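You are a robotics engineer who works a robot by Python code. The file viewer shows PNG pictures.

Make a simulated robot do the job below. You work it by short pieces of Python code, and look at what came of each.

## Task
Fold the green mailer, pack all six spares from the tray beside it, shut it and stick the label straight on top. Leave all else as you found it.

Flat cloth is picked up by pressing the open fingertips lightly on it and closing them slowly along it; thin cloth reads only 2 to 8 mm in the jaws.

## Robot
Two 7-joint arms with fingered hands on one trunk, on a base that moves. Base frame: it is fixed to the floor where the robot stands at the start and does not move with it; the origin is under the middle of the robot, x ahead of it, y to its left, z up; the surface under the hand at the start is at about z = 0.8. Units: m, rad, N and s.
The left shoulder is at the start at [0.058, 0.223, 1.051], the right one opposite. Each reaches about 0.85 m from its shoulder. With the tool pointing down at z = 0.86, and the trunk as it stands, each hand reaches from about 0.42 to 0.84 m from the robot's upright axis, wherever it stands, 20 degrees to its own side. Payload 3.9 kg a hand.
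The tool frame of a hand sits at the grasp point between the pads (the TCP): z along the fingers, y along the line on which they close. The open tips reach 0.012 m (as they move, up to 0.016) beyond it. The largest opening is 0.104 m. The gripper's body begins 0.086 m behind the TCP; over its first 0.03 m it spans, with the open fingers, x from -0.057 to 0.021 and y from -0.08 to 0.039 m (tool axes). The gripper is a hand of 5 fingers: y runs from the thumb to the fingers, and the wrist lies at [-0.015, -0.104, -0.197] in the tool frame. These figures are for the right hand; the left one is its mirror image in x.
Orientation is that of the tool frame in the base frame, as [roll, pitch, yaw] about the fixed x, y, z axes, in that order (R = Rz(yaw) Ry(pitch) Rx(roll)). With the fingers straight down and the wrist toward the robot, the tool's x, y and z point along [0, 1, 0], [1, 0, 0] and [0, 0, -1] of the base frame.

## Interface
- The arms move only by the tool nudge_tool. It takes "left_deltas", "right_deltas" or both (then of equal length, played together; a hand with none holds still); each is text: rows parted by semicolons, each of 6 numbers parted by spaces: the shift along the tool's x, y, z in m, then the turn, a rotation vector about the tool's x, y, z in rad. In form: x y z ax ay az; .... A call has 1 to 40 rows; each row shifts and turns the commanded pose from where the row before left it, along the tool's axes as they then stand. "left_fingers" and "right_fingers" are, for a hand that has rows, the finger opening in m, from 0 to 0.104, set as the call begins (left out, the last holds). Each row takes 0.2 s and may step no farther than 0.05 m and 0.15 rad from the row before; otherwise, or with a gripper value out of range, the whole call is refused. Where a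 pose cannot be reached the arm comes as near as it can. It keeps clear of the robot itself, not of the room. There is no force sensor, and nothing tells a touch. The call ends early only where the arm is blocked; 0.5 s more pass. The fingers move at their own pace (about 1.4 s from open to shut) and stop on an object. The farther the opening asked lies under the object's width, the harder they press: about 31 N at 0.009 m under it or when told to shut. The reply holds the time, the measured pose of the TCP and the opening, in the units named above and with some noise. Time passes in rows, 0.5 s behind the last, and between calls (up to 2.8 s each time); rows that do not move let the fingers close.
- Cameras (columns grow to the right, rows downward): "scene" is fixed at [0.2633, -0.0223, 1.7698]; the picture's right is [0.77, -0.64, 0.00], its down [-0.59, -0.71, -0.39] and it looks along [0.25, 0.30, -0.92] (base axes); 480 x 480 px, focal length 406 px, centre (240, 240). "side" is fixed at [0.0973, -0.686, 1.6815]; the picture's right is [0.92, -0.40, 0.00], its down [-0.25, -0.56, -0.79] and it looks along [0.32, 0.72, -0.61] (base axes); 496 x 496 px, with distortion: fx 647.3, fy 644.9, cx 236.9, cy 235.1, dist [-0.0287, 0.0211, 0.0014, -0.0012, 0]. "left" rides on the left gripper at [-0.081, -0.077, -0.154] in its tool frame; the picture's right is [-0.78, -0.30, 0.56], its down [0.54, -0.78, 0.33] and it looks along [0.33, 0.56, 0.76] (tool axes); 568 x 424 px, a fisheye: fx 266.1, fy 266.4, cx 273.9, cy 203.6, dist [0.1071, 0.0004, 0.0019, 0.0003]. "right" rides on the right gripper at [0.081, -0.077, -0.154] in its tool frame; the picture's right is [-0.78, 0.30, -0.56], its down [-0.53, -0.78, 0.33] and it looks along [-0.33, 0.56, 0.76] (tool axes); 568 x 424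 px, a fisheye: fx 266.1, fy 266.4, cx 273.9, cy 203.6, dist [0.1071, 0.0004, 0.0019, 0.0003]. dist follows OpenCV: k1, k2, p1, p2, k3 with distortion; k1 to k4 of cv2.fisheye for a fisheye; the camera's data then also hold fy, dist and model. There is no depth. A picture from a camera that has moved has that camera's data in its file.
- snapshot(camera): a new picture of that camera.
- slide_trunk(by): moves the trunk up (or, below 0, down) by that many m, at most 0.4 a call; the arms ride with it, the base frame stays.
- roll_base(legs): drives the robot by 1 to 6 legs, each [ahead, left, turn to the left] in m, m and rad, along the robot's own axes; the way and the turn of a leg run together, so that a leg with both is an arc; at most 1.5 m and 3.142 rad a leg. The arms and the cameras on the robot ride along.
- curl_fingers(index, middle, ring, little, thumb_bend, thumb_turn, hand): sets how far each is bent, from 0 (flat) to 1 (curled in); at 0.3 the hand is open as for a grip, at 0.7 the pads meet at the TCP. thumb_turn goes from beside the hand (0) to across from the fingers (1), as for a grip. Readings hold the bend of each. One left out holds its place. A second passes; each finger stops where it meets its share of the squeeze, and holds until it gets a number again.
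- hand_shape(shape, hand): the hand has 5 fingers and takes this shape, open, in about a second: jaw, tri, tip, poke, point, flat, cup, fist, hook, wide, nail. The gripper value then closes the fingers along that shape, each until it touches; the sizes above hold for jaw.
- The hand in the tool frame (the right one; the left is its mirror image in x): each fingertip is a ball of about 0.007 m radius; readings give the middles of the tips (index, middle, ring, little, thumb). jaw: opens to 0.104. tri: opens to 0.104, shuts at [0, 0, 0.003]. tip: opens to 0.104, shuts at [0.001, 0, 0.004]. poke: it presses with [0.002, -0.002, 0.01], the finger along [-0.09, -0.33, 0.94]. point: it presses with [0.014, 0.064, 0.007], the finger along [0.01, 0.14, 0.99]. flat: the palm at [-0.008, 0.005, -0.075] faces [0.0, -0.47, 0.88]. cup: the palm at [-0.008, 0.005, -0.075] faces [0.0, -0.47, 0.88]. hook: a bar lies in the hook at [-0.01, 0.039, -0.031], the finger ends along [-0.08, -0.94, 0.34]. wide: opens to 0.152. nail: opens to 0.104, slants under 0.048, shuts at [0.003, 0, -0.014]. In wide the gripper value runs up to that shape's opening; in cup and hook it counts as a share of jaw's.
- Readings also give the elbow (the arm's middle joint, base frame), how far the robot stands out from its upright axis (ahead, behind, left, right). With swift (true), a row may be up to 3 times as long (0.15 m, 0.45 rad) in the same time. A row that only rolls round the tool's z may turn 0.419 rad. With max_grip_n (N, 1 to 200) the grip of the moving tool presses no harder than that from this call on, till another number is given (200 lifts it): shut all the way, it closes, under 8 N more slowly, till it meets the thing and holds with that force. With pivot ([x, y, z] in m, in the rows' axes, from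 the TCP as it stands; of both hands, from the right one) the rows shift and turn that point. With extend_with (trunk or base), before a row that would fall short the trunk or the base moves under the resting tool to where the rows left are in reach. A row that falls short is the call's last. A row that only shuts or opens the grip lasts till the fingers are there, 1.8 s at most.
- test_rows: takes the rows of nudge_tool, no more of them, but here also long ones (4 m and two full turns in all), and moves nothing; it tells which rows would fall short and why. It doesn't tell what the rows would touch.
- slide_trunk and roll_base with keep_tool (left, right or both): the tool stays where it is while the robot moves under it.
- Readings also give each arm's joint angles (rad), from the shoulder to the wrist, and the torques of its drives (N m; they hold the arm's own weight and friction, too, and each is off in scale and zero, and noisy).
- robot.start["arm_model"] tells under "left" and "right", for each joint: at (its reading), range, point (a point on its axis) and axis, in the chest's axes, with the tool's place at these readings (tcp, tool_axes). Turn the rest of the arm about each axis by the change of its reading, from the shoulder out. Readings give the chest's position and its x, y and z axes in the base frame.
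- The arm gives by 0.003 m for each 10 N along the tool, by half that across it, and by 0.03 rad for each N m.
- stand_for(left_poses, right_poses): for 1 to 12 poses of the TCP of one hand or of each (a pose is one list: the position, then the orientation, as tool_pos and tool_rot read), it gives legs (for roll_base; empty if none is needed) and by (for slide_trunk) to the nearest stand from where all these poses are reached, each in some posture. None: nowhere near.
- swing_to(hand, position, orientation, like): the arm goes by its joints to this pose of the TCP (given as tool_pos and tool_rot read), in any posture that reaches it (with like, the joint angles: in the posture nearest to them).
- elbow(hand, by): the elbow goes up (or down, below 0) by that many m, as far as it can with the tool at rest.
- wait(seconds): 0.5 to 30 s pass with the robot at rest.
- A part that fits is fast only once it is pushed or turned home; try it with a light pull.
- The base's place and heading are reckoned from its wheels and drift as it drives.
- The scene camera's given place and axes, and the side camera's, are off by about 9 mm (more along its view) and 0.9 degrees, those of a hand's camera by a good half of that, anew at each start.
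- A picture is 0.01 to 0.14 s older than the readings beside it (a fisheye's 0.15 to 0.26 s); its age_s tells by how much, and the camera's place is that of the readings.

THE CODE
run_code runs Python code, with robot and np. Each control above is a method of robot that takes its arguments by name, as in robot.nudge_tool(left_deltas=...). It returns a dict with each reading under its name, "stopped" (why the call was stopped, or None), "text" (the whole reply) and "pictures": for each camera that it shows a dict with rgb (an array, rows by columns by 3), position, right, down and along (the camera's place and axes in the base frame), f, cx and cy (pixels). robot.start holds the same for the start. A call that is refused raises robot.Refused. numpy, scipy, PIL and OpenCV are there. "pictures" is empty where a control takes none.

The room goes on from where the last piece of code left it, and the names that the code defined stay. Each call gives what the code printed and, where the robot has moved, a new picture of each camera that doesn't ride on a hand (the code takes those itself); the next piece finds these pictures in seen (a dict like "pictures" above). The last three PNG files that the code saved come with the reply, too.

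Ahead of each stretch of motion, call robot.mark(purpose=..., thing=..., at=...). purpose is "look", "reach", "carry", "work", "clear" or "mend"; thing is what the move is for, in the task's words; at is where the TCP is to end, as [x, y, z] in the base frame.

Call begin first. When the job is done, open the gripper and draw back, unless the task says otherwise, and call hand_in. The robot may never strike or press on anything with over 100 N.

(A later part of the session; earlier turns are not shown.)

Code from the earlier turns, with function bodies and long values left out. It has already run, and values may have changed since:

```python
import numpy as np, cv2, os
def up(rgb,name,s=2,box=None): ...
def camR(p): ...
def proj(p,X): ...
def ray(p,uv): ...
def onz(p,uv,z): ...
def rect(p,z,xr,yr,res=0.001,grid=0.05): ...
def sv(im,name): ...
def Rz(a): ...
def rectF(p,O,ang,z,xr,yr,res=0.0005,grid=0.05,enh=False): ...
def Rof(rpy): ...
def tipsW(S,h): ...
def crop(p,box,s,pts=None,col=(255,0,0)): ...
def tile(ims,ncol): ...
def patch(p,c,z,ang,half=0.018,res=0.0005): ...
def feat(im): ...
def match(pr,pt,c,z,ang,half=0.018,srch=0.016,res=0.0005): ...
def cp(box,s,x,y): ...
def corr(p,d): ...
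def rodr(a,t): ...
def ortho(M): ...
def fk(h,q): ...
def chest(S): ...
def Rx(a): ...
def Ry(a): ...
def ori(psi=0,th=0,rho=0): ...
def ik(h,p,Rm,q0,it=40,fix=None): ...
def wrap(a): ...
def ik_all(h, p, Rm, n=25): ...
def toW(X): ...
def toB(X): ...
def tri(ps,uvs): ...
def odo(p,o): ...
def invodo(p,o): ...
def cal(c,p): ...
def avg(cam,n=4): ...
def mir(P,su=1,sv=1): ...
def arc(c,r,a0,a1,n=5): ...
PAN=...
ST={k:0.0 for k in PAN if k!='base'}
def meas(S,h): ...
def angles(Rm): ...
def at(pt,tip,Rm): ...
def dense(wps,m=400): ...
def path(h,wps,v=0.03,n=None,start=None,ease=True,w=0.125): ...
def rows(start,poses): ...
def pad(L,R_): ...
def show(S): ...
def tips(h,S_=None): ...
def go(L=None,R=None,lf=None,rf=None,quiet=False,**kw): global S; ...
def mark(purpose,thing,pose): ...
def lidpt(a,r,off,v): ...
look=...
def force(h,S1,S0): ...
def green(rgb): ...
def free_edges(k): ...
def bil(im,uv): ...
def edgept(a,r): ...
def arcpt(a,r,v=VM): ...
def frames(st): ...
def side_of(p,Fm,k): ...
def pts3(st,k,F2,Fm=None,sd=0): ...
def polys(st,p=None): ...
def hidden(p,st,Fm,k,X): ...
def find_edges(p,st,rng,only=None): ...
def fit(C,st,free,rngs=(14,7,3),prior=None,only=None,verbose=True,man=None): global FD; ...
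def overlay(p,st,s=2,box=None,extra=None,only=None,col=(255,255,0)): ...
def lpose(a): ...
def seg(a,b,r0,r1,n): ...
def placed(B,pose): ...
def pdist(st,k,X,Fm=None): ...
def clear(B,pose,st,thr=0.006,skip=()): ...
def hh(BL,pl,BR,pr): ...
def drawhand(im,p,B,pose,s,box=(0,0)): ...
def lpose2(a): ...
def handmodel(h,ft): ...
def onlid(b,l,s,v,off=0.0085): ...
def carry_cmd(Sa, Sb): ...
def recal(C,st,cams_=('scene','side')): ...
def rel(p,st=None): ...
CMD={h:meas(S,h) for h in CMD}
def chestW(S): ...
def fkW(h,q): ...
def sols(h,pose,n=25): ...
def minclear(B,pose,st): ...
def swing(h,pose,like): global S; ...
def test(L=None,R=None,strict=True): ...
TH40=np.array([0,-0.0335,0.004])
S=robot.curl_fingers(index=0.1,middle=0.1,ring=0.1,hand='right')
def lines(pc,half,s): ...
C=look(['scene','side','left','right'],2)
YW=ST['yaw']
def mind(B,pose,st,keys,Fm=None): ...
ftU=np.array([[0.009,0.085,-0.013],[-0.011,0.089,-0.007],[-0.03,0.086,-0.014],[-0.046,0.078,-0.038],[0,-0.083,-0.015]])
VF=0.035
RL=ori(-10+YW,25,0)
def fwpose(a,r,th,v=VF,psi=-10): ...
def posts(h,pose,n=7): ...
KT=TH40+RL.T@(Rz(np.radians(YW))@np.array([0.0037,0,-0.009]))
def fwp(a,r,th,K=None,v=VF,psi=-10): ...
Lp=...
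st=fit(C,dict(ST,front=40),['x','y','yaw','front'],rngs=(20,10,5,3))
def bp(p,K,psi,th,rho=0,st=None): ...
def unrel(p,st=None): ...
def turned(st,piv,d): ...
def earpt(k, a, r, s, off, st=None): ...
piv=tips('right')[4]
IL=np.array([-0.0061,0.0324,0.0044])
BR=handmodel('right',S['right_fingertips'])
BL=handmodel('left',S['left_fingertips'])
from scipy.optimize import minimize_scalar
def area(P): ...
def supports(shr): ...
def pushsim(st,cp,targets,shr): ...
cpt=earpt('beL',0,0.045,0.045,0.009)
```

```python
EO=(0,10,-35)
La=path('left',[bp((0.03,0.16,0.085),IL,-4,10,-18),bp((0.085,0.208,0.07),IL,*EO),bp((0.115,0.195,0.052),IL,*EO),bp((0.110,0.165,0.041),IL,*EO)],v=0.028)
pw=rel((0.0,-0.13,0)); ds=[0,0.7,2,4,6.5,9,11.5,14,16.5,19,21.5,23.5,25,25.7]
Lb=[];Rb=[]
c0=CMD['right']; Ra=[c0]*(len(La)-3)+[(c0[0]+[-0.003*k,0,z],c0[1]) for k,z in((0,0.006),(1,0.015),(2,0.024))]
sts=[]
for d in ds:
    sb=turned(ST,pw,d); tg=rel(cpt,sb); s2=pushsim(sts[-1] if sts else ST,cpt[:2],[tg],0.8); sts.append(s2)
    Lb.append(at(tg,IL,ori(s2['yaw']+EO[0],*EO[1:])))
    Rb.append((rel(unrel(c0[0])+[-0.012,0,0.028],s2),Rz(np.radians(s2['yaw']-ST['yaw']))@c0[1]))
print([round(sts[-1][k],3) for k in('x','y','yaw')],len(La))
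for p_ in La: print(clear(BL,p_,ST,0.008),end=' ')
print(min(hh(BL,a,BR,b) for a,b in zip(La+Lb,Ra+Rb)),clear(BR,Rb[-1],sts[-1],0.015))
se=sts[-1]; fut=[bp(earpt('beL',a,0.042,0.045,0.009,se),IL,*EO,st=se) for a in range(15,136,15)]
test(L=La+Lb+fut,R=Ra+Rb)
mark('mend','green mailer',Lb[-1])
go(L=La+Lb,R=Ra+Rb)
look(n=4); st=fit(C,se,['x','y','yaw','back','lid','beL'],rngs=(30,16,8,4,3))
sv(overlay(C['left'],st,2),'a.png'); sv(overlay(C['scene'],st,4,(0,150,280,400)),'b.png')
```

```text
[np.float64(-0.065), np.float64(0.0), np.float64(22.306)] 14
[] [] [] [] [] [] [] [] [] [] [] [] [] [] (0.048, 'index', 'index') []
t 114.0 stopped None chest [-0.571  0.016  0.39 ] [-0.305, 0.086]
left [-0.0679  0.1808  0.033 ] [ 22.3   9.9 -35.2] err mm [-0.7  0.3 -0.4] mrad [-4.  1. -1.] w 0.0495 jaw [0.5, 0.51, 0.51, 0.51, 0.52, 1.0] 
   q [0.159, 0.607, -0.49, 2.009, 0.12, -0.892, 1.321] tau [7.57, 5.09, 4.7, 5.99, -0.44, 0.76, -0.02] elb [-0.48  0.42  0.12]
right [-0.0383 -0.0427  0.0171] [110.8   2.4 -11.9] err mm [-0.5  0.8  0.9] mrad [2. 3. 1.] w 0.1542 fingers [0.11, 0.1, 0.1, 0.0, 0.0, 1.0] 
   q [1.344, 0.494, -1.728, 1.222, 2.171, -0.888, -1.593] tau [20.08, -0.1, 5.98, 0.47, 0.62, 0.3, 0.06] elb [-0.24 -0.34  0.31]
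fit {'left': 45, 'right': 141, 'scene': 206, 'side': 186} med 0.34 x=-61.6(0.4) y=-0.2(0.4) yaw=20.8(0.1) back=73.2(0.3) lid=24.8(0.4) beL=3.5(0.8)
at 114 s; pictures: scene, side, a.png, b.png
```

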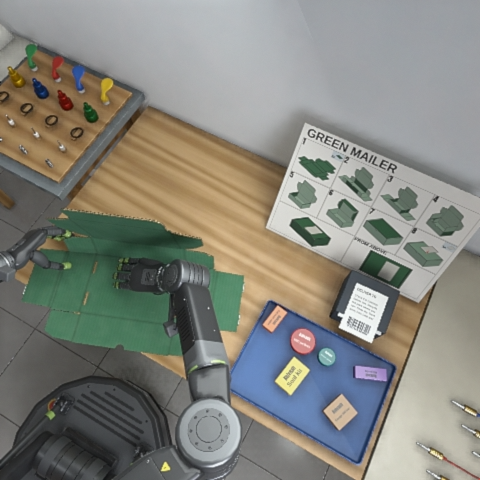

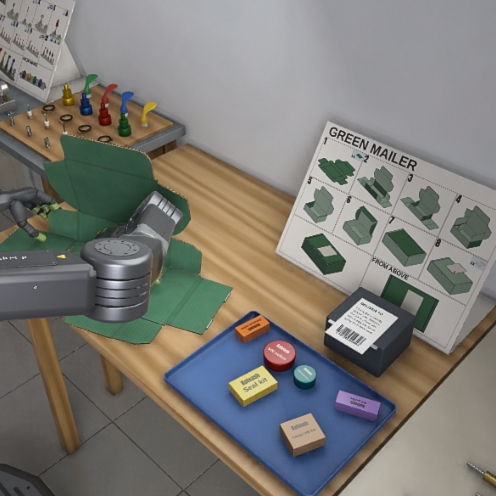

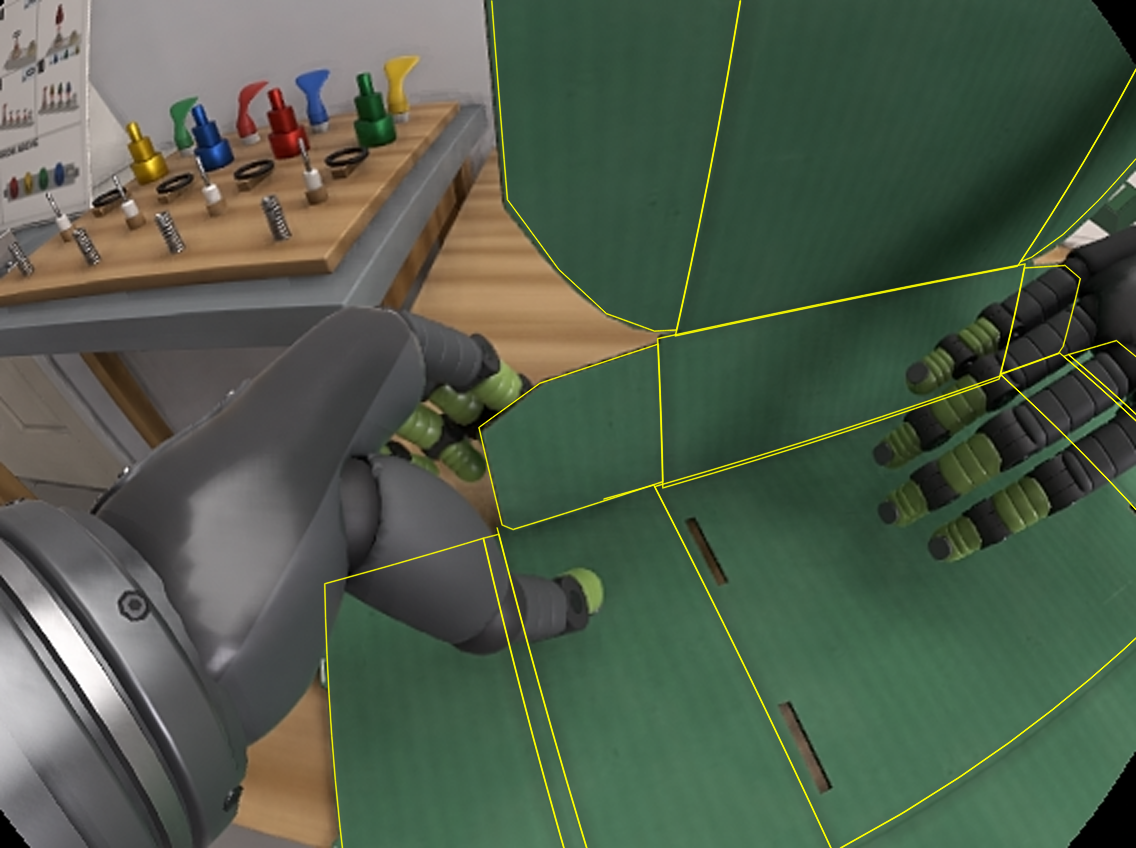

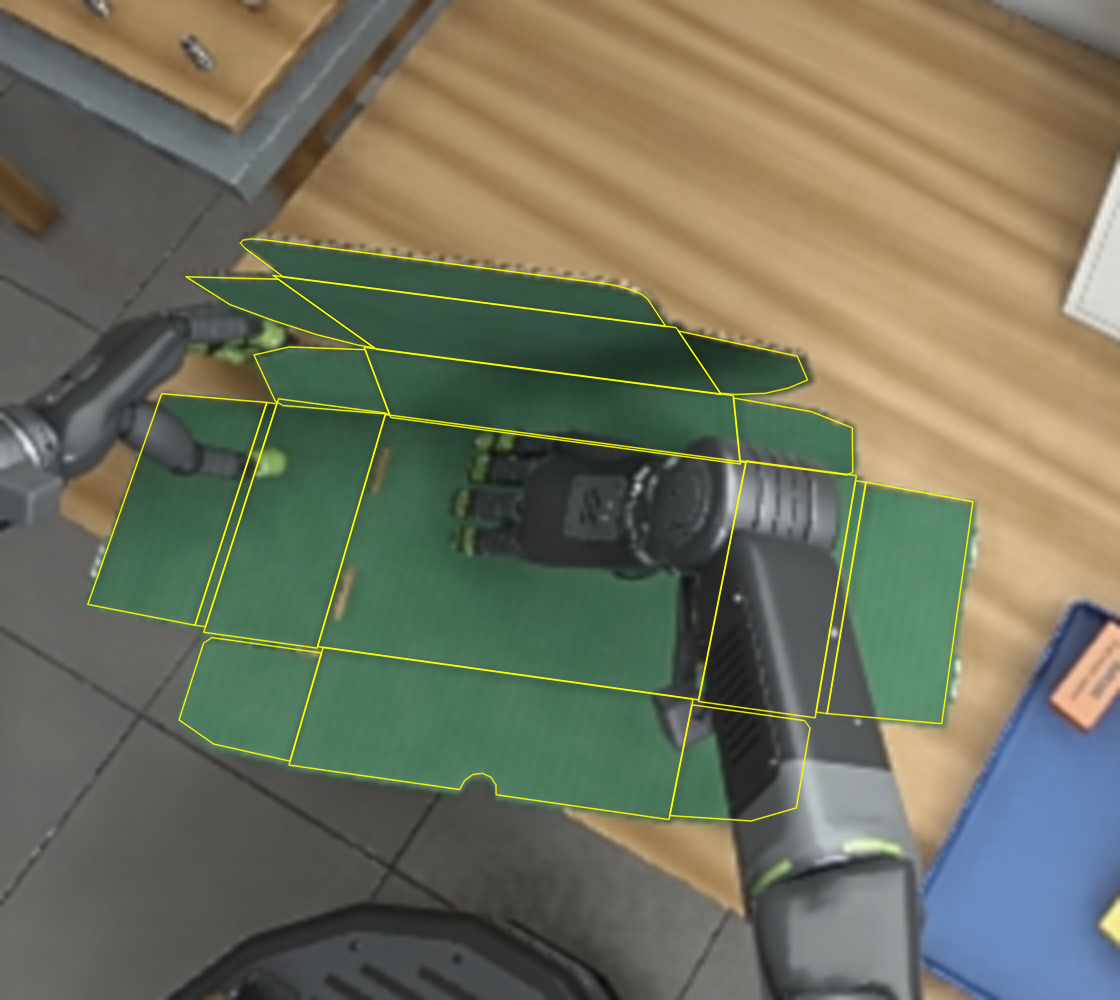

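```python
ST.update({k:st[k] for k in('x','y','yaw','back','lid')})
Rm=ori(87+ST['yaw'],2.2,-12); HR=(rel((0.022,-0.05,0.0012-(ftU@Rm.T)[4,2])),Rm)
Ra=path('right',[(HR[0]+[0,0,0.012],Rm)],n=2)+[(HR[0]+[0,0,z],Rm) for z in(0.005,0.001,0)]
La=[CMD['left']]*len(Ra)
Lb=[bp(earpt('beL',a,0.043,0.043,0.009),IL,0,10-4*a/135,-35) for a in(10,20,34,50,66,82,98,112,124,131,133)]
test(L=La+Lb,R=Ra); mark('work','green mailer',Lb[-1])
go(L=La+Lb,R=Ra); print(tips('right').round(4))
look(n=4); st=fit(C,dict(ST,beL=130),['x','y','yaw','back','lid','beL'],rngs=(10,5,3))
sv(overlay(C['left'],st,2),'a.png'); sv(overlay(C['right'],st,2),'b.png'); sv(overlay(C['scene'],st,6,(20,190,180,330)),'c.png')
```

```text
t 117.7 stopped None chest [-0.571  0.016  0.389] [-0.305, 0.086]
left [-0.0775  0.1     0.0481] [ 20.9   6.1 -35. ] err mm [ 0.2 -0.4  0.8] mrad [ 1. -1.  1.] w 0.0494 jaw [0.51, 0.51, 0.51, 0.51, 0.52, 1.0] 
   q [0.25, 0.429, -0.599, 2.04, 0.045, -1.105, 1.323] tau [8.68, 1.88, 3.58, 5.66, -0.55, 0.86, -0.03] elb [-0.45  0.37  0.1 ]
right [-0.0228 -0.0373 -0.0048] [107.8   1.9 -12.4] err mm [0.4 1.8 5.5] mrad [-3. -9. -1.] w 0.1544 fingers [0.11, 0.1, 0.1, 0.0, 0.0, 1.0] 
   q [1.3, 0.442, -1.712, 1.122, 2.157, -0.859, -1.602] tau [15.79, 0.68, 3.43, -0.55, -0.01, 0.31, 0.04] elb [-0.24 -0.33  0.3 ]
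[[-0.0598  0.0396  0.01  ]
 [-0.0422  0.0524  0.0082]
 [-0.0239  0.0523  0.0185]
 [-0.0108  0.0468  0.0446]
 [ 0.0002 -0.1186  0.0079]]
fit {'left': 76, 'right': 95, 'scene': 200, 'side': 186} med 0.34 x=-63.0(0.4) y=-2.4(0.5) yaw=21.2(0.1) back=70.3(0.3) lid=23.7(0.4) beL=133.9(0.4)
at 118 s; pictures: scene, side, a.png, b.png, c.png
```

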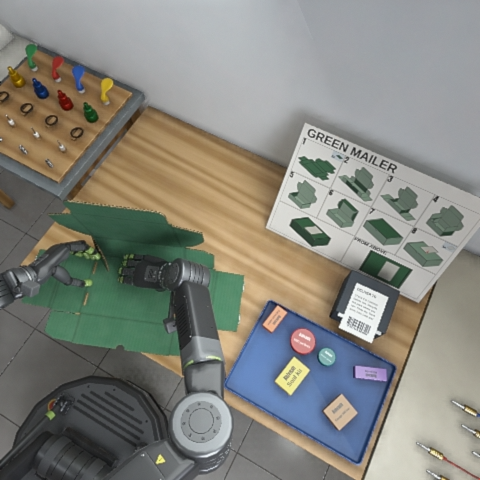

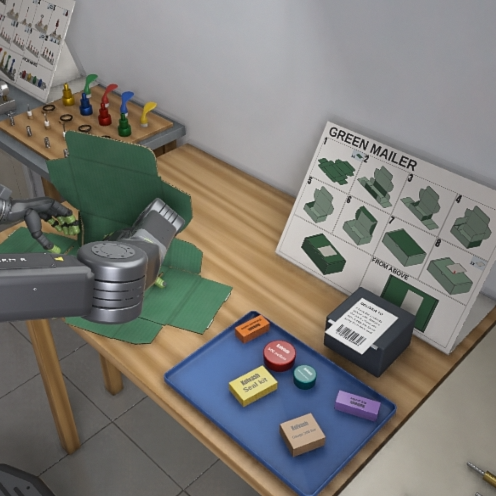

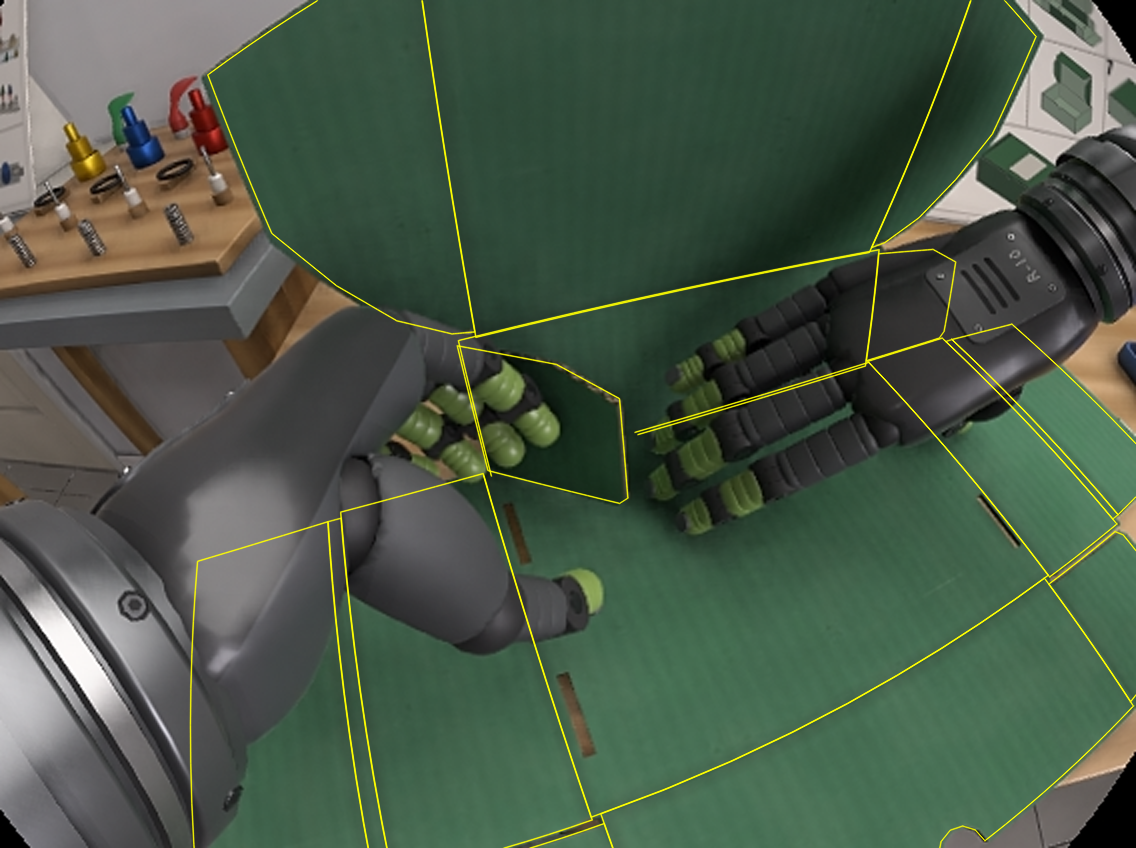

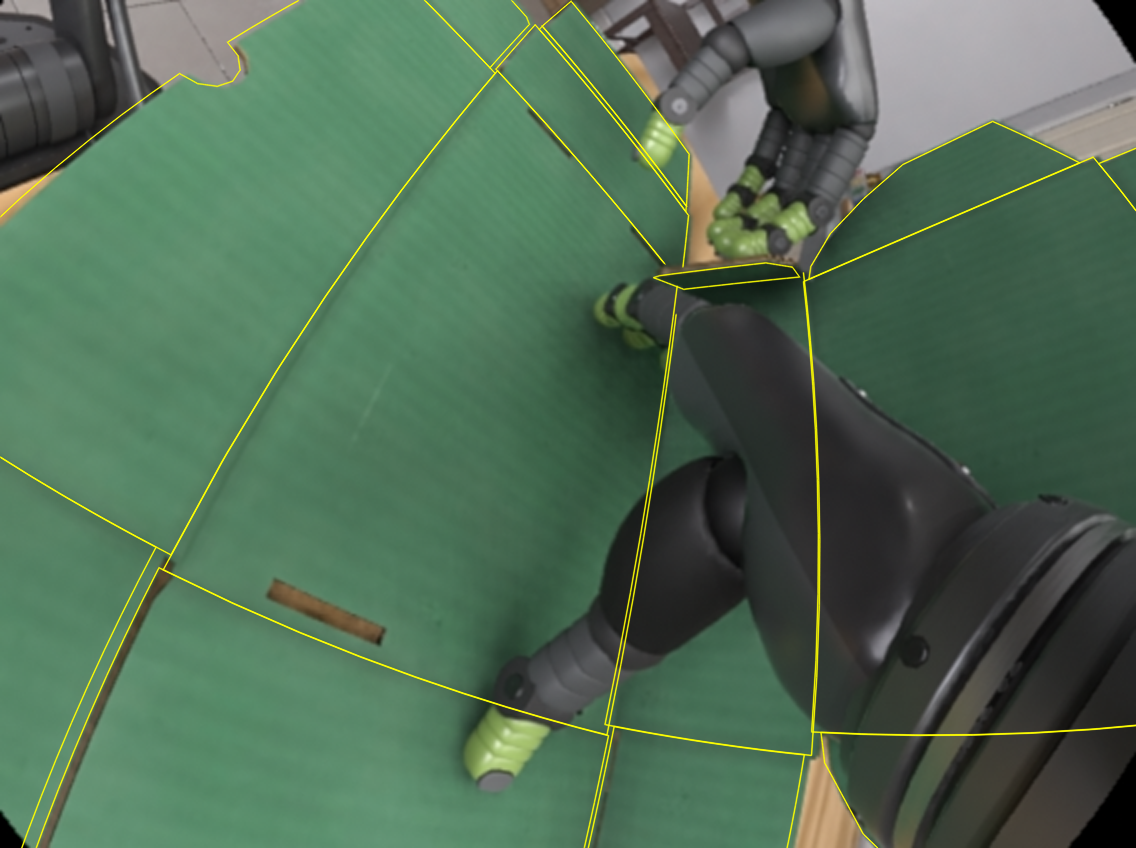

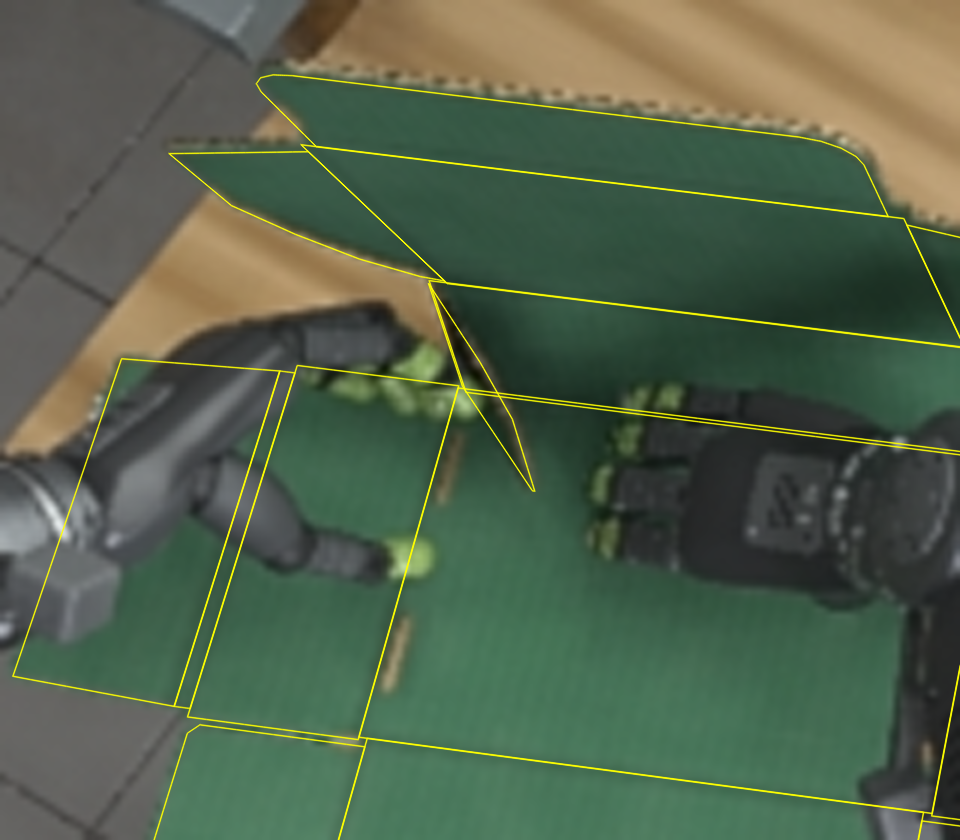

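```python
ST.update({k:st[k] for k in('x','y','yaw')}); ST['beL']=76
def wallpt(a,r,v,off): a=np.radians(a); return np.array([-0.0765-r*np.cos(a)-off*np.sin(a),v,r*np.sin(a)-off*np.cos(a)])
BR=handmodel('right',S['right_fingertips'])
for (v_,ps,th) in [(0.07,0,20),(0.06,0,20),(0.07,-10,20),(0.07,0,30),(0.075,-15,30),(0.065,0,35)]:
    pl=bp(wallpt(133,0.052,v_,0.0105),TH40,ps,th); print(v_,ps,th,clear(BL,pl,dict(ST,front=133),0.01),hh(BL,pl,BR,CMD['right']))
for (ps,th,rho) in [(0,10,-20),(-30,10,0),(-45,10,0),(-45,25,0),(-60,25,0),(-30,20,-15),(-20,10,-20)]:
    out=[]
    for a in (0,45,90,133):
        s2=dict(ST,front=80,feL=a); pl=bp(earpt('feL',a,0.045,0.042,0.0105,s2),TH40,ps,th,rho); out.append([c for c in clear(BL,pl,s2,0.008) if 'thumb_tip/feL' not in c]+[hh(BL,pl,BR,CMD['right'])[0]])
    print(ps,th,rho,out)
```

```text
0.07 0 20 ['thumb_tip/front 3'] (0.039, 'index_tip', 'index')
0.06 0 20 ['thumb_tip/front 3'] (0.031, 'index_tip', 'index')
0.07 -10 20 ['thumb_tip/front 3'] (0.03, 'index_tip', 'index')
0.07 0 30 ['thumb_tip/front 3'] (0.045, 'index_tip', 'index')
0.075 -15 30 ['thumb_tip/front 3'] (0.038, 'index_tip', 'index')
0.065 0 35 ['thumb_tip/front 3'] (0.045, 'index_tip', 'index')
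0 10 -20 [['thumb/feL 5', 0.118], ['thumb/feL 7', 0.107], ['index_tip/beL 3', 'index/beL -2', 'middle_tip/beL -4', 'middle/beL -0', 'thumb/feL 5', 0.082], ['ring_tip/beL 4', 'ring/beL -5', 'little_tip/beL -4', 'little/beL 0', 'thumb/feL 0', 0.052]]
-30 10 0 [['thumb/feL 4', 0.089], ['middle/beL 3', 'ring/beL 0', 'thumb/feL 5', 0.077], ['ring_tip/beL 4', 'ring/beL 8', 'little_tip/beL -6', 'little/beL 7', 'thumb/feL 3', 0.053], ['thumb/feL -1', 0.025]]
-45 10 0 [['thumb/feL 3', 0.085], ['ring_tip/beL 8', 'ring/beL 7', 'little_tip/beL 2', 'little/beL 7', 'thumb/feL 6', 0.068], ['thumb/feL 5', 0.043], ['thumb/feL 1', 0.017]]
-45 25 0 [['thumb/feL 6', 0.1], [0.083], ['thumb/feL 8', 0.056], ['thumb/feL 1', 0.032]]
-60 25 0 [['thumb/feL 4', 0.097], [0.081], [0.053], ['thumb/feL 4', 0.033]]
-30 20 -15 [['thumb/feL 4', 0.1], ['middle/beL 7', 'ring/beL 5', 0.086], ['ring_tip/beL 4', 'ring/beL 6', 'little_tip/beL -5', 0.062], ['thumb/feL 3', 0.035]]
-20 10 -20 [['thumb/feL 3', 0.099], ['index/beL 6', 'middle/beL -1', 'thumb/feL 7', 0.087], ['middle/beL 5', 'ring_tip/beL -8', 'ring/beL -8', 'little_tip/beL 7', 'thumb/feL 8', 0.062], ['little/beL 3', 'thumb/feL 3', 0.035]]
at 118 s; pictures: none, as the robot has not moved
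```

```python
def tabled(B,pose):
    X=np.vstack(list(placed(B,pose).values()))
    d1=np.sqrt(np.maximum(-0.186-X[:,0],0)**2+np.maximum(X[:,1]-0.291,0)**2+np.maximum(X[:,2]+0.001,0)**2)-X[:,3]
    d2=np.sqrt(np.maximum(0.03-X[:,0],0)**2+np.maximum(0.295-X[:,1],0)**2+np.maximum(X[:,2]-np.where(X[:,0]>0.07,0.12,0.05),0)**2)-X[:,3]
    return round(float(min(d1.min(),d2.min())),3)
print(unrel(tips('left')).round(3))
La=path('left',[bp((-0.035,0.125,0.055),TH40,-3,12,-28),bp((-0.11,0.125,0.05),TH40,-12,25,-14),bp((-0.168,0.095,0.022),TH40,-20,37,-3),bp((-0.172,0.078,-0.016),TH40,-20,42,0),bp((-0.150,0.075,-0.027),TH40,-20,42,0),bp((-0.131,0.073,-0.026),TH40,-20,42,0)],v=0.026)
for p_ in La: print(clear(BL,p_,ST,0.005),tabled(BL,p_),end=' ')
Lb=[bp(wallpt(a,r,0.071,off),TH40,ps,th) for a,r,off,ps,th in[(0,0.054,0.021,-20,42),(8,0.053,0.018,-19,41),(20,0.052,0.014,-18,40),(35,0.052,0.011,-16,38),(52,0.052,0.010,-14,36),(70,0.052,0.010,-12,33),(88,0.052,0.010,-10,30),(104,0.052,0.010,-8,28),(118,0.052,0.009,-6,26),(128,0.052,0.0085,-5,25),(133,0.052,0.008,-5,25),(134,0.052,0.008,-5,25)]]
print([tabled(BL,p_) for p_ in Lb],len(La))
test(L=La+Lb); mark('work','green mailer',Lb[-1])
go(L=La+Lb)
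look(n=4); st=fit(C,dict(ST,front=132,back=73,lid=25),['x','y','yaw','back','lid','beL','front'],rngs=(16,8,4,3))
sv(overlay(C['left'],st,2),'a.png'); sv(overlay(C['right'],st,2),'b.png'); sv(overlay(C['scene'],st,5,(10,190,250,380)),'c.png')
```

```text
[[ 0.054  0.092  0.053]
 [ 0.056  0.107  0.042]
 [ 0.058  0.123  0.036]
 [ 0.06   0.141  0.037]
 [-0.009  0.099  0.042]]
['index/beL 3', 'middle_tip/beL 1', 'middle/beL -8', 'ring_tip/beL -3', 'ring/beL 3'] 0.034 ['index/beL 3', 'middle_tip/beL -7', 'middle/beL -6'] 0.046 ['middle_tip/beL -3', 'middle/beL -3'] 0.048 [] 0.047 [] 0.046 [] 0.052 [] 0.058 [] 0.063 [] 0.052 [] 0.032 [] 0.012 [] 0.01 ['thumb/front -2'] 0.011 [0.016, 0.017, 0.017, 0.022, 0.031, 0.04, 0.046, 0.047, 0.044, 0.04, 0.038, 0.037] 13
t 123.4 stopped None chest [-0.572  0.014  0.389] [-0.305, 0.086]
left [-0.1044  0.0541  0.0614] [15.7 25.1  0.1] err mm [-0.2 -1.   0.7] mrad [ 1. -1. -9.] w 0.048 jaw [0.5, 0.51, 0.51, 0.51, 0.52, 1.0] 
   q [0.236, 0.035, -0.836, 1.955, -0.764, -1.497, 0.958] tau [8.16, -3.78, 1.4, 6.4, -1.04, 0.96, 0.12] elb [-0.45  0.24  0.07]
right [-0.0205 -0.0378 -0.0065] [107.8   2.  -12.3] err mm [2.7 1.4 3.8] mrad [-2. -6. -0.] w 0.155 fingers [0.1, 0.09, 0.1, 0.0, 0.0, 1.0] 
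   q [1.299, 0.436, -1.709, 1.11, 2.161, -0.866, -1.609] tau [14.07, 0.44, 2.63, 1.06, 0.23, -0.53, 0.01] elb [-0.24 -0.33  0.3 ]
fit {'left': 5, 'right': 2, 'scene': 27, 'side': 25} med 0.48 x=-62.5(1.8) y=-9.5(1.4) yaw=18.8(0.5) back=57.3(2.4) lid=42.2(2.6) beL=62.0(5.3) front=112.7(15.7)
at 124 s; pictures: scene, side, a.png, b.png, c.png
```

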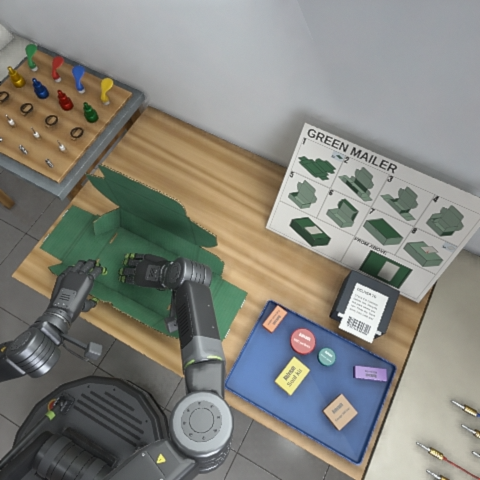

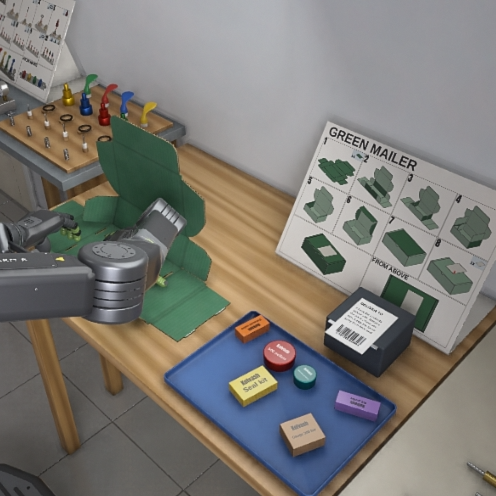

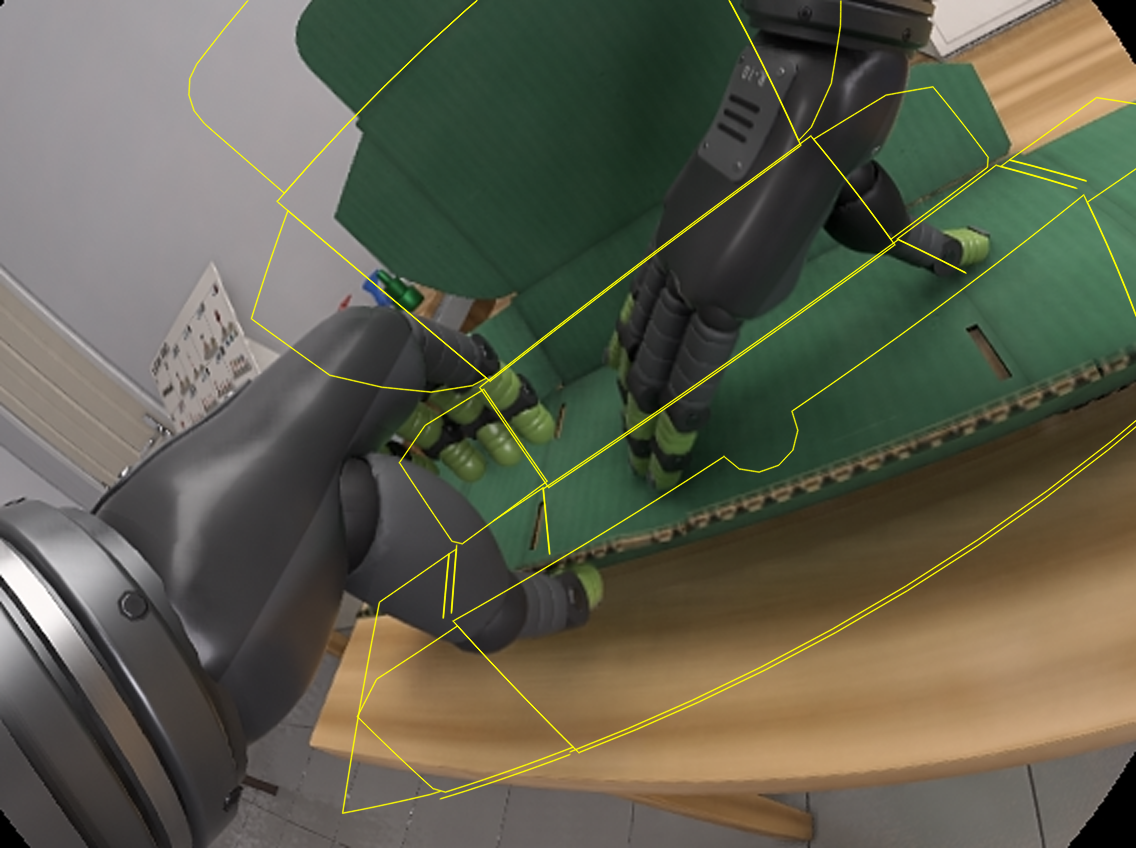

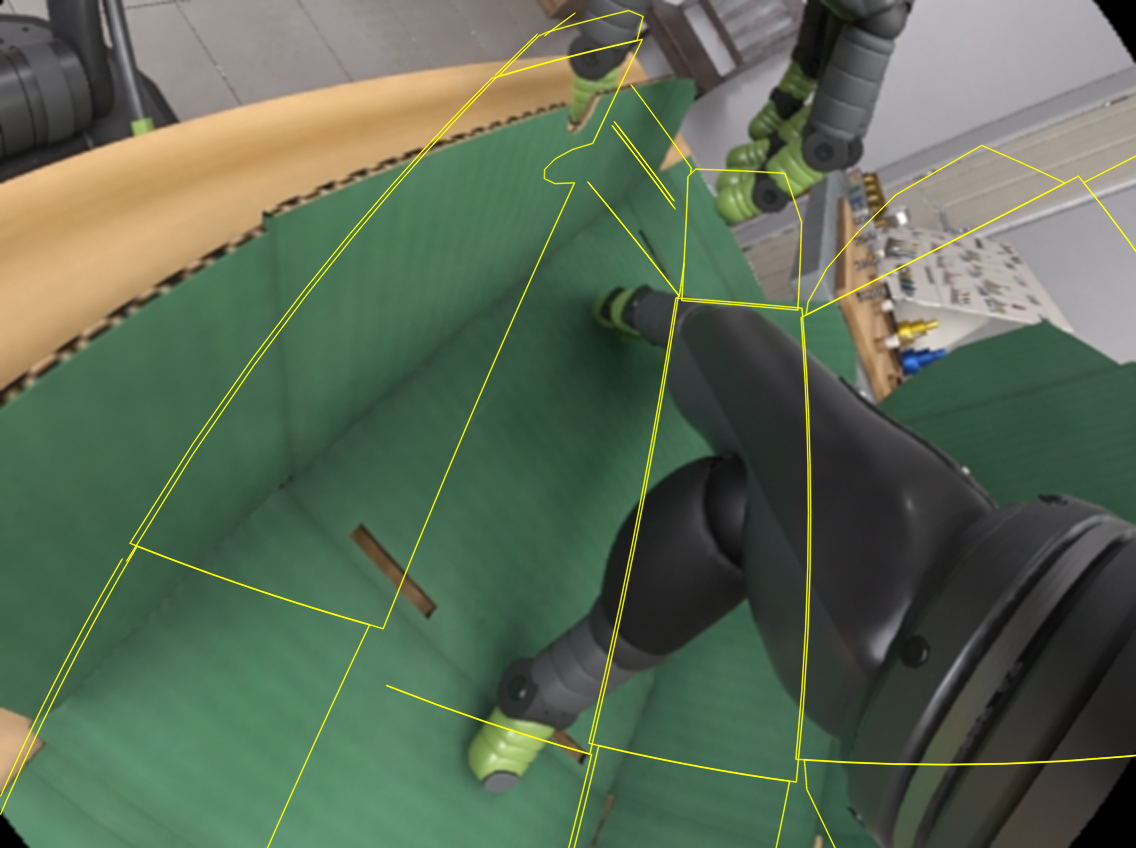

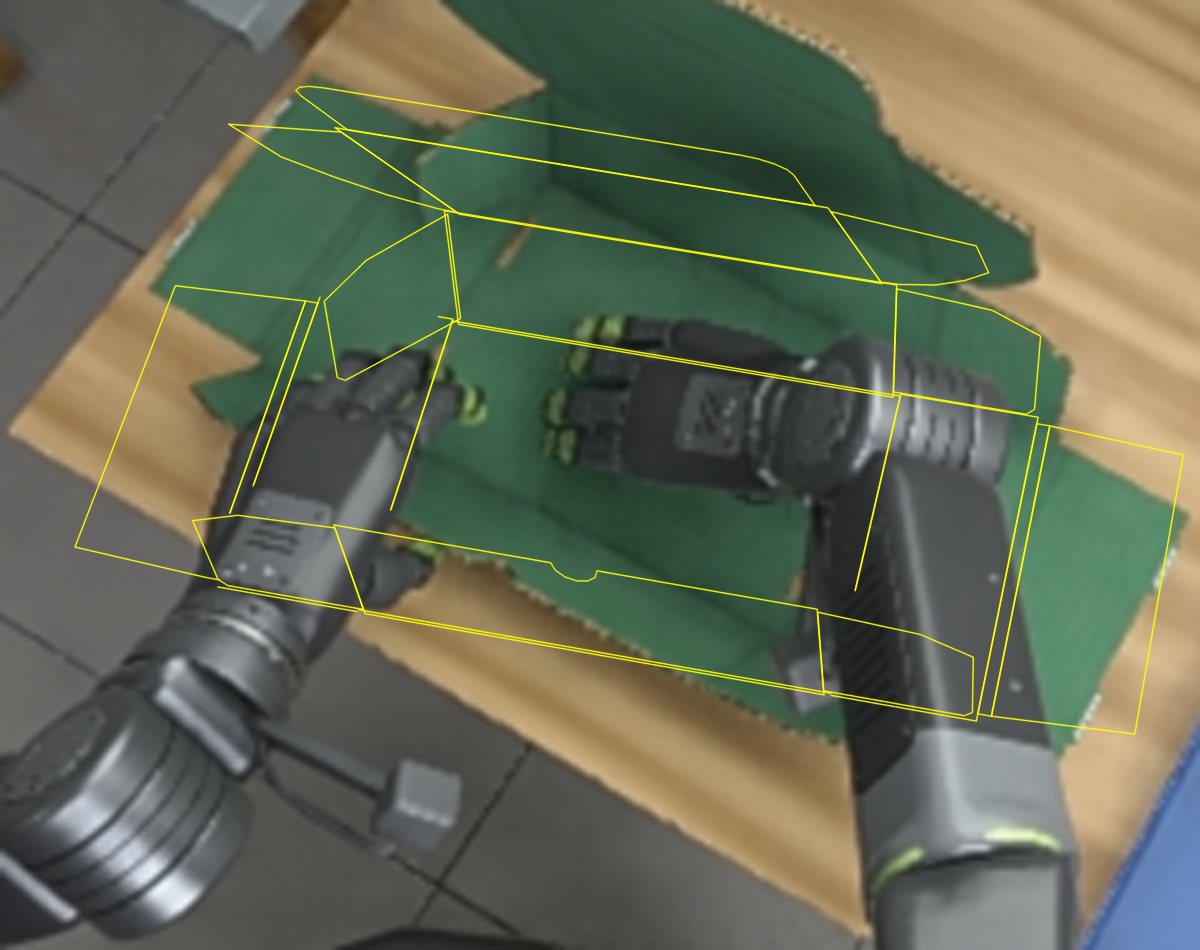

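```python
g=dict(turned(ST,tips('right')[4],-24),front=62,back=73,lid=25,beL=70)
st=fit(C,g,['x','y','yaw','back','lid','beL','front'],rngs=(40,25,14,8,4,3))
print(unrel(tips('left'),st).round(3)); print(unrel(tips('right'),st).round(3))
sv(overlay(C['left'],st,2),'a.png'); sv(overlay(C['right'],st,2),'b.png'); sv(overlay(C['scene'],st,5,(10,150,260,380)),'c.png')
```

```text
fit {'left': 58, 'right': 105, 'scene': 205, 'side': 171} med 0.28 x=-13.0(0.4) y=11.2(0.5) yaw=1.4(0.1) back=66.4(0.3) lid=24.6(0.4) beL=66.5(1.4) front=56.2(0.3)
[[-0.059  0.047  0.071]
 [-0.064  0.063  0.072]
 [-0.068  0.079  0.075]
 [-0.075  0.093  0.087]
 [-0.116  0.037  0.045]]
[[-0.044  0.031  0.007]
 [-0.029  0.042  0.007]
 [-0.008  0.041  0.017]
 [ 0.005  0.035  0.043]
 [ 0.014 -0.13   0.006]]
at 124 s; pictures: a.png, b.png, c.png
```

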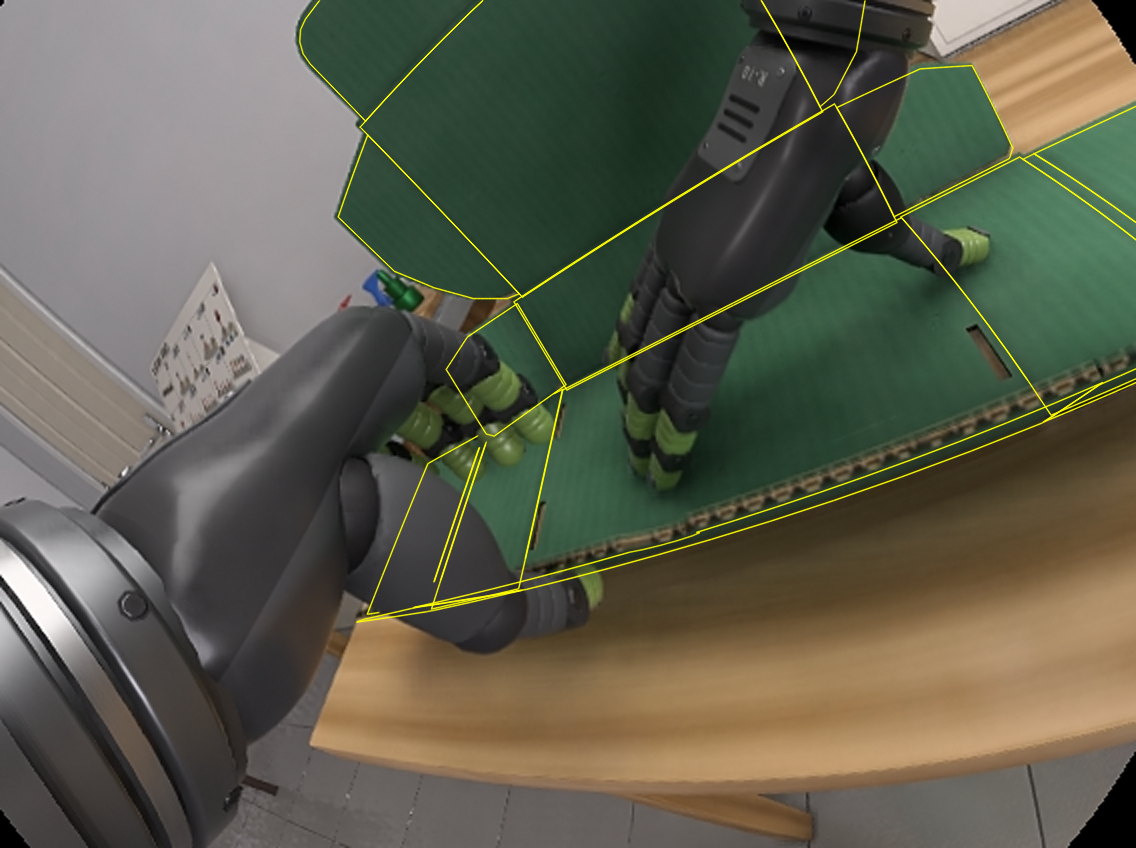

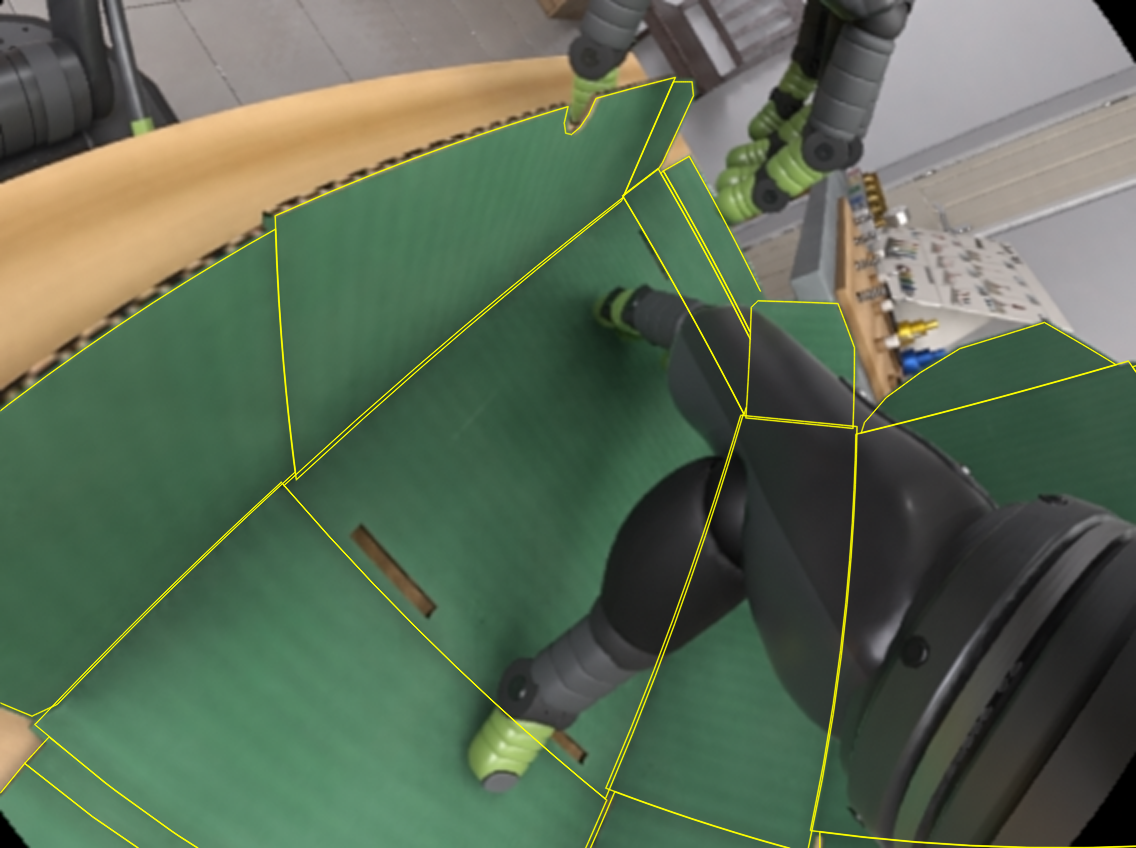

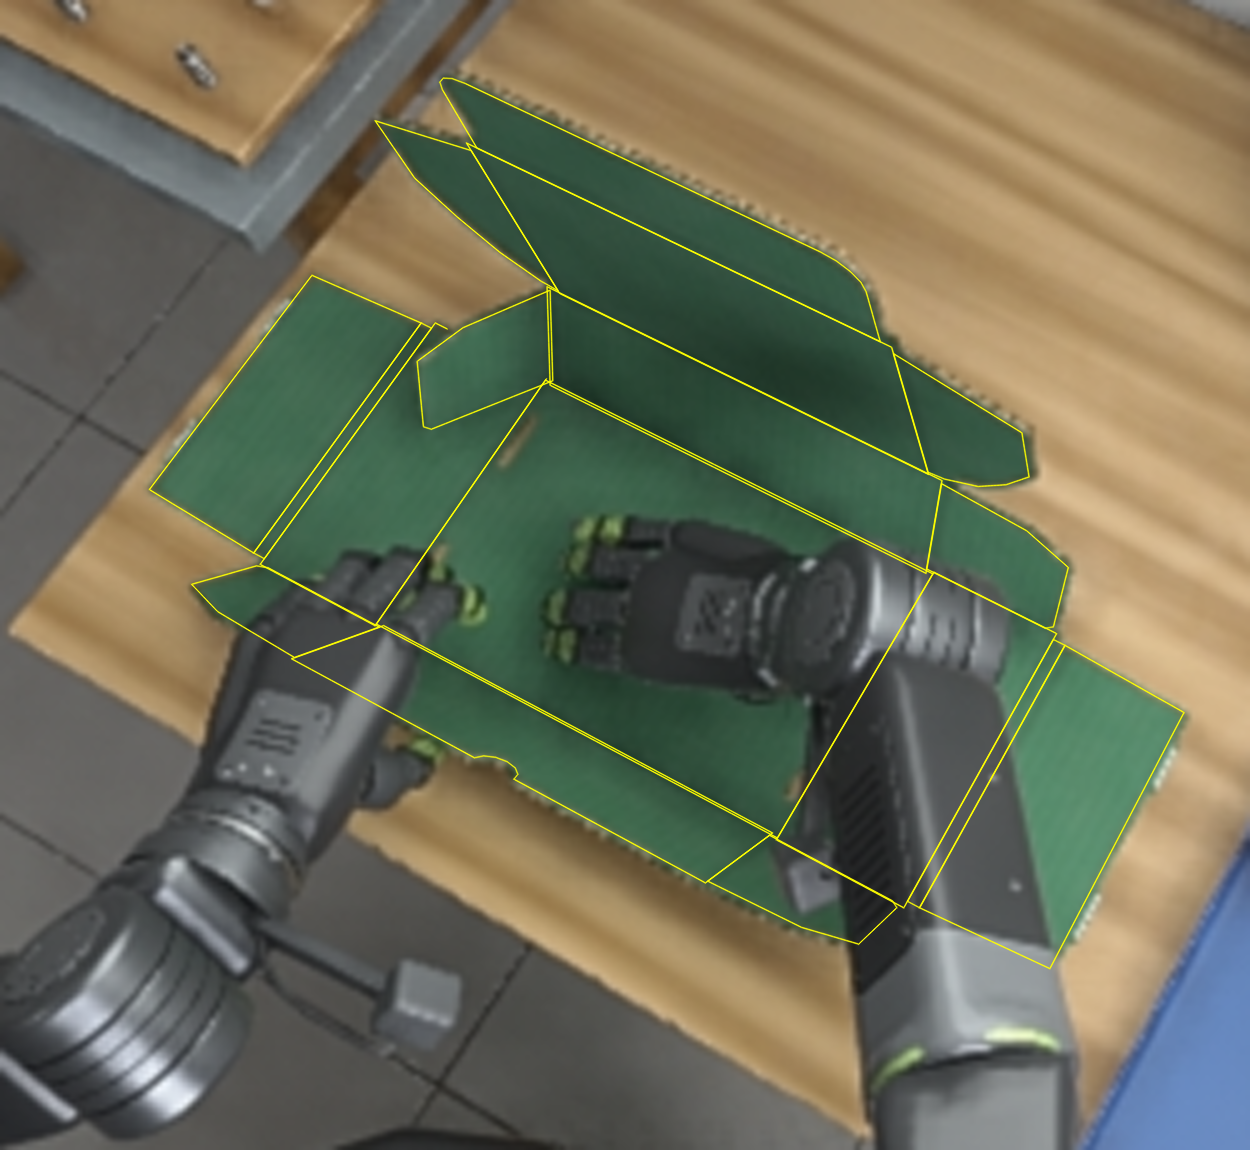

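```python
ST.update({k:st[k] for k in('x','y','yaw','back','lid','beL','front')})
Rm=ori(87+ST['yaw'],1.2,-11); HR=(rel((0.019,-0.058,-0.0003-(ftU@Rm.T)[4,2])),Rm); print((ftU@Rm.T+HR[0])[:,2].round(4))
print(mind(BR,(HR[0]+[0,0,0.006],Rm),dict(ST,front=136),('front','feR','back','lid','duR','beR')))
c0=CMD['right']
La=[bp(wallpt(a,0.06,v_,off),TH40,ps,th) for a,v_,off,ps,th in[(52,0.038,0.009,12,27),(44,0.042,0.009,7,32),(35,0.047,0.010,2,37),(28,0.05,0.011,-2,41),(26,0.05,0.012,-4,42)]]
Ra=[c0]*3+path('right',[(c0[0]+[0.002,0,0.018],c0[1]),(HR[0]+[-0.003,0,0.02],Rm)],n=5)+[(HR[0]+[0,0,z],Rm) for z in(0.011,0.005,0.001,0)]
La=La+[La[-1]]*(len(Ra)-len(La))
Lb=[bp(wallpt(a,r,v_,off),TH40,ps,th) for a,r,v_,off,ps,th in[(32,0.062,0.05,0.011,-4,41),(42,0.062,0.05,0.010,-4,39),(55,0.061,0.05,0.0095,-4,36),(68,0.0595,0.05,0.009,-3,33),(80,0.058,0.05,0.009,-2,31),(90,0.0565,0.05,0.009,-1,30),(95,0.056,0.05,0.009,0,30)]]
pl=bp(wallpt(134,0.052,0.052,0.008),TH40,0,30); print(hh(BL,pl,BR,HR),clear(BL,pl,dict(ST,front=134),0.01),min(hh(BL,a,BR,b) for a,b in zip(La,Ra)))
test(L=La+Lb+[bp(wallpt(115,0.054,0.052,0.008),TH40,0,30),pl],R=Ra); mark('mend','green mailer',Lb[-1])
go(L=La+Lb,R=Ra); print(tips('right').round(4),S['right_fingertips'])
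look(n=4); st=fit(C,dict(ST,front=90),['x','y','yaw','back','lid','beL','front'],rngs=(25,14,8,4,3))
sv(overlay(C['left'],st,2),'a.png'); sv(overlay(C['right'],st,2),'b.png')
```

```text
[-0.0005 -0.0025  0.008   0.0344 -0.0003]
(0.0123, 'thumb', 'front')
(0.04, 'index_tip', 'index') ['thumb_tip/front 0'] (0.036, 'index_tip', 'index')
t 128.0 stopped None chest [-0.572  0.015  0.39 ] [-0.305, 0.086]
left [-0.0695  0.0605  0.0784] [ 0.9 29.7  0. ] err mm [-1.7  0.6  1.6] mrad [-0.  5. -8.] w 0.0507 jaw [0.5, 0.51, 0.51, 0.51, 0.5, 1.0] 
   q [0.351, 0.239, -0.852, 2.0, -0.503, -1.288, 0.925] tau [10.37, -0.72, 4.2, 6.04, -1.42, 1.02, 0.07] elb [-0.42  0.3   0.09]
right [ 0.0089 -0.0444 -0.0043] [ 87.9   1.5 -11.5] err mm [1.5 1.9 9. ] mrad [ 5. -8. -8.] w 0.1549 fingers [0.1, 0.1, 0.1, 0.0, 0.0, 1.0] 
   q [1.34, 0.445, -1.792, 1.141, 2.079, -0.635, -1.237] tau [13.26, 0.77, 0.94, 0.94, -0.27, -0.31, -0.02] elb [-0.24 -0.33  0.31]
[[-0.0007  0.0413  0.0088]
 [ 0.022   0.0465  0.0078]
 [ 0.0388  0.0405  0.018 ]
 [ 0.0496  0.031   0.044 ]
 [ 0.0027 -0.1285  0.009 ]] [[0.0103, 0.0856, -0.0132], [-0.0115, 0.0916, -0.0076], [-0.0302, 0.0864, -0.0143], [-0.0464, 0.078, -0.0378], [0.0, -0.0839, -0.0158]]
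fit {'left': 105, 'right': 102, 'scene': 171, 'side': 160} med 0.25 x=-10.0(0.4) y=10.9(0.5) yaw=0.7(0.1) back=67.0(0.3) lid=24.1(0.4) beL=66.0(1.5) front=88.6(0.2)
at 128 s; pictures: scene, side, a.png, b.png
```

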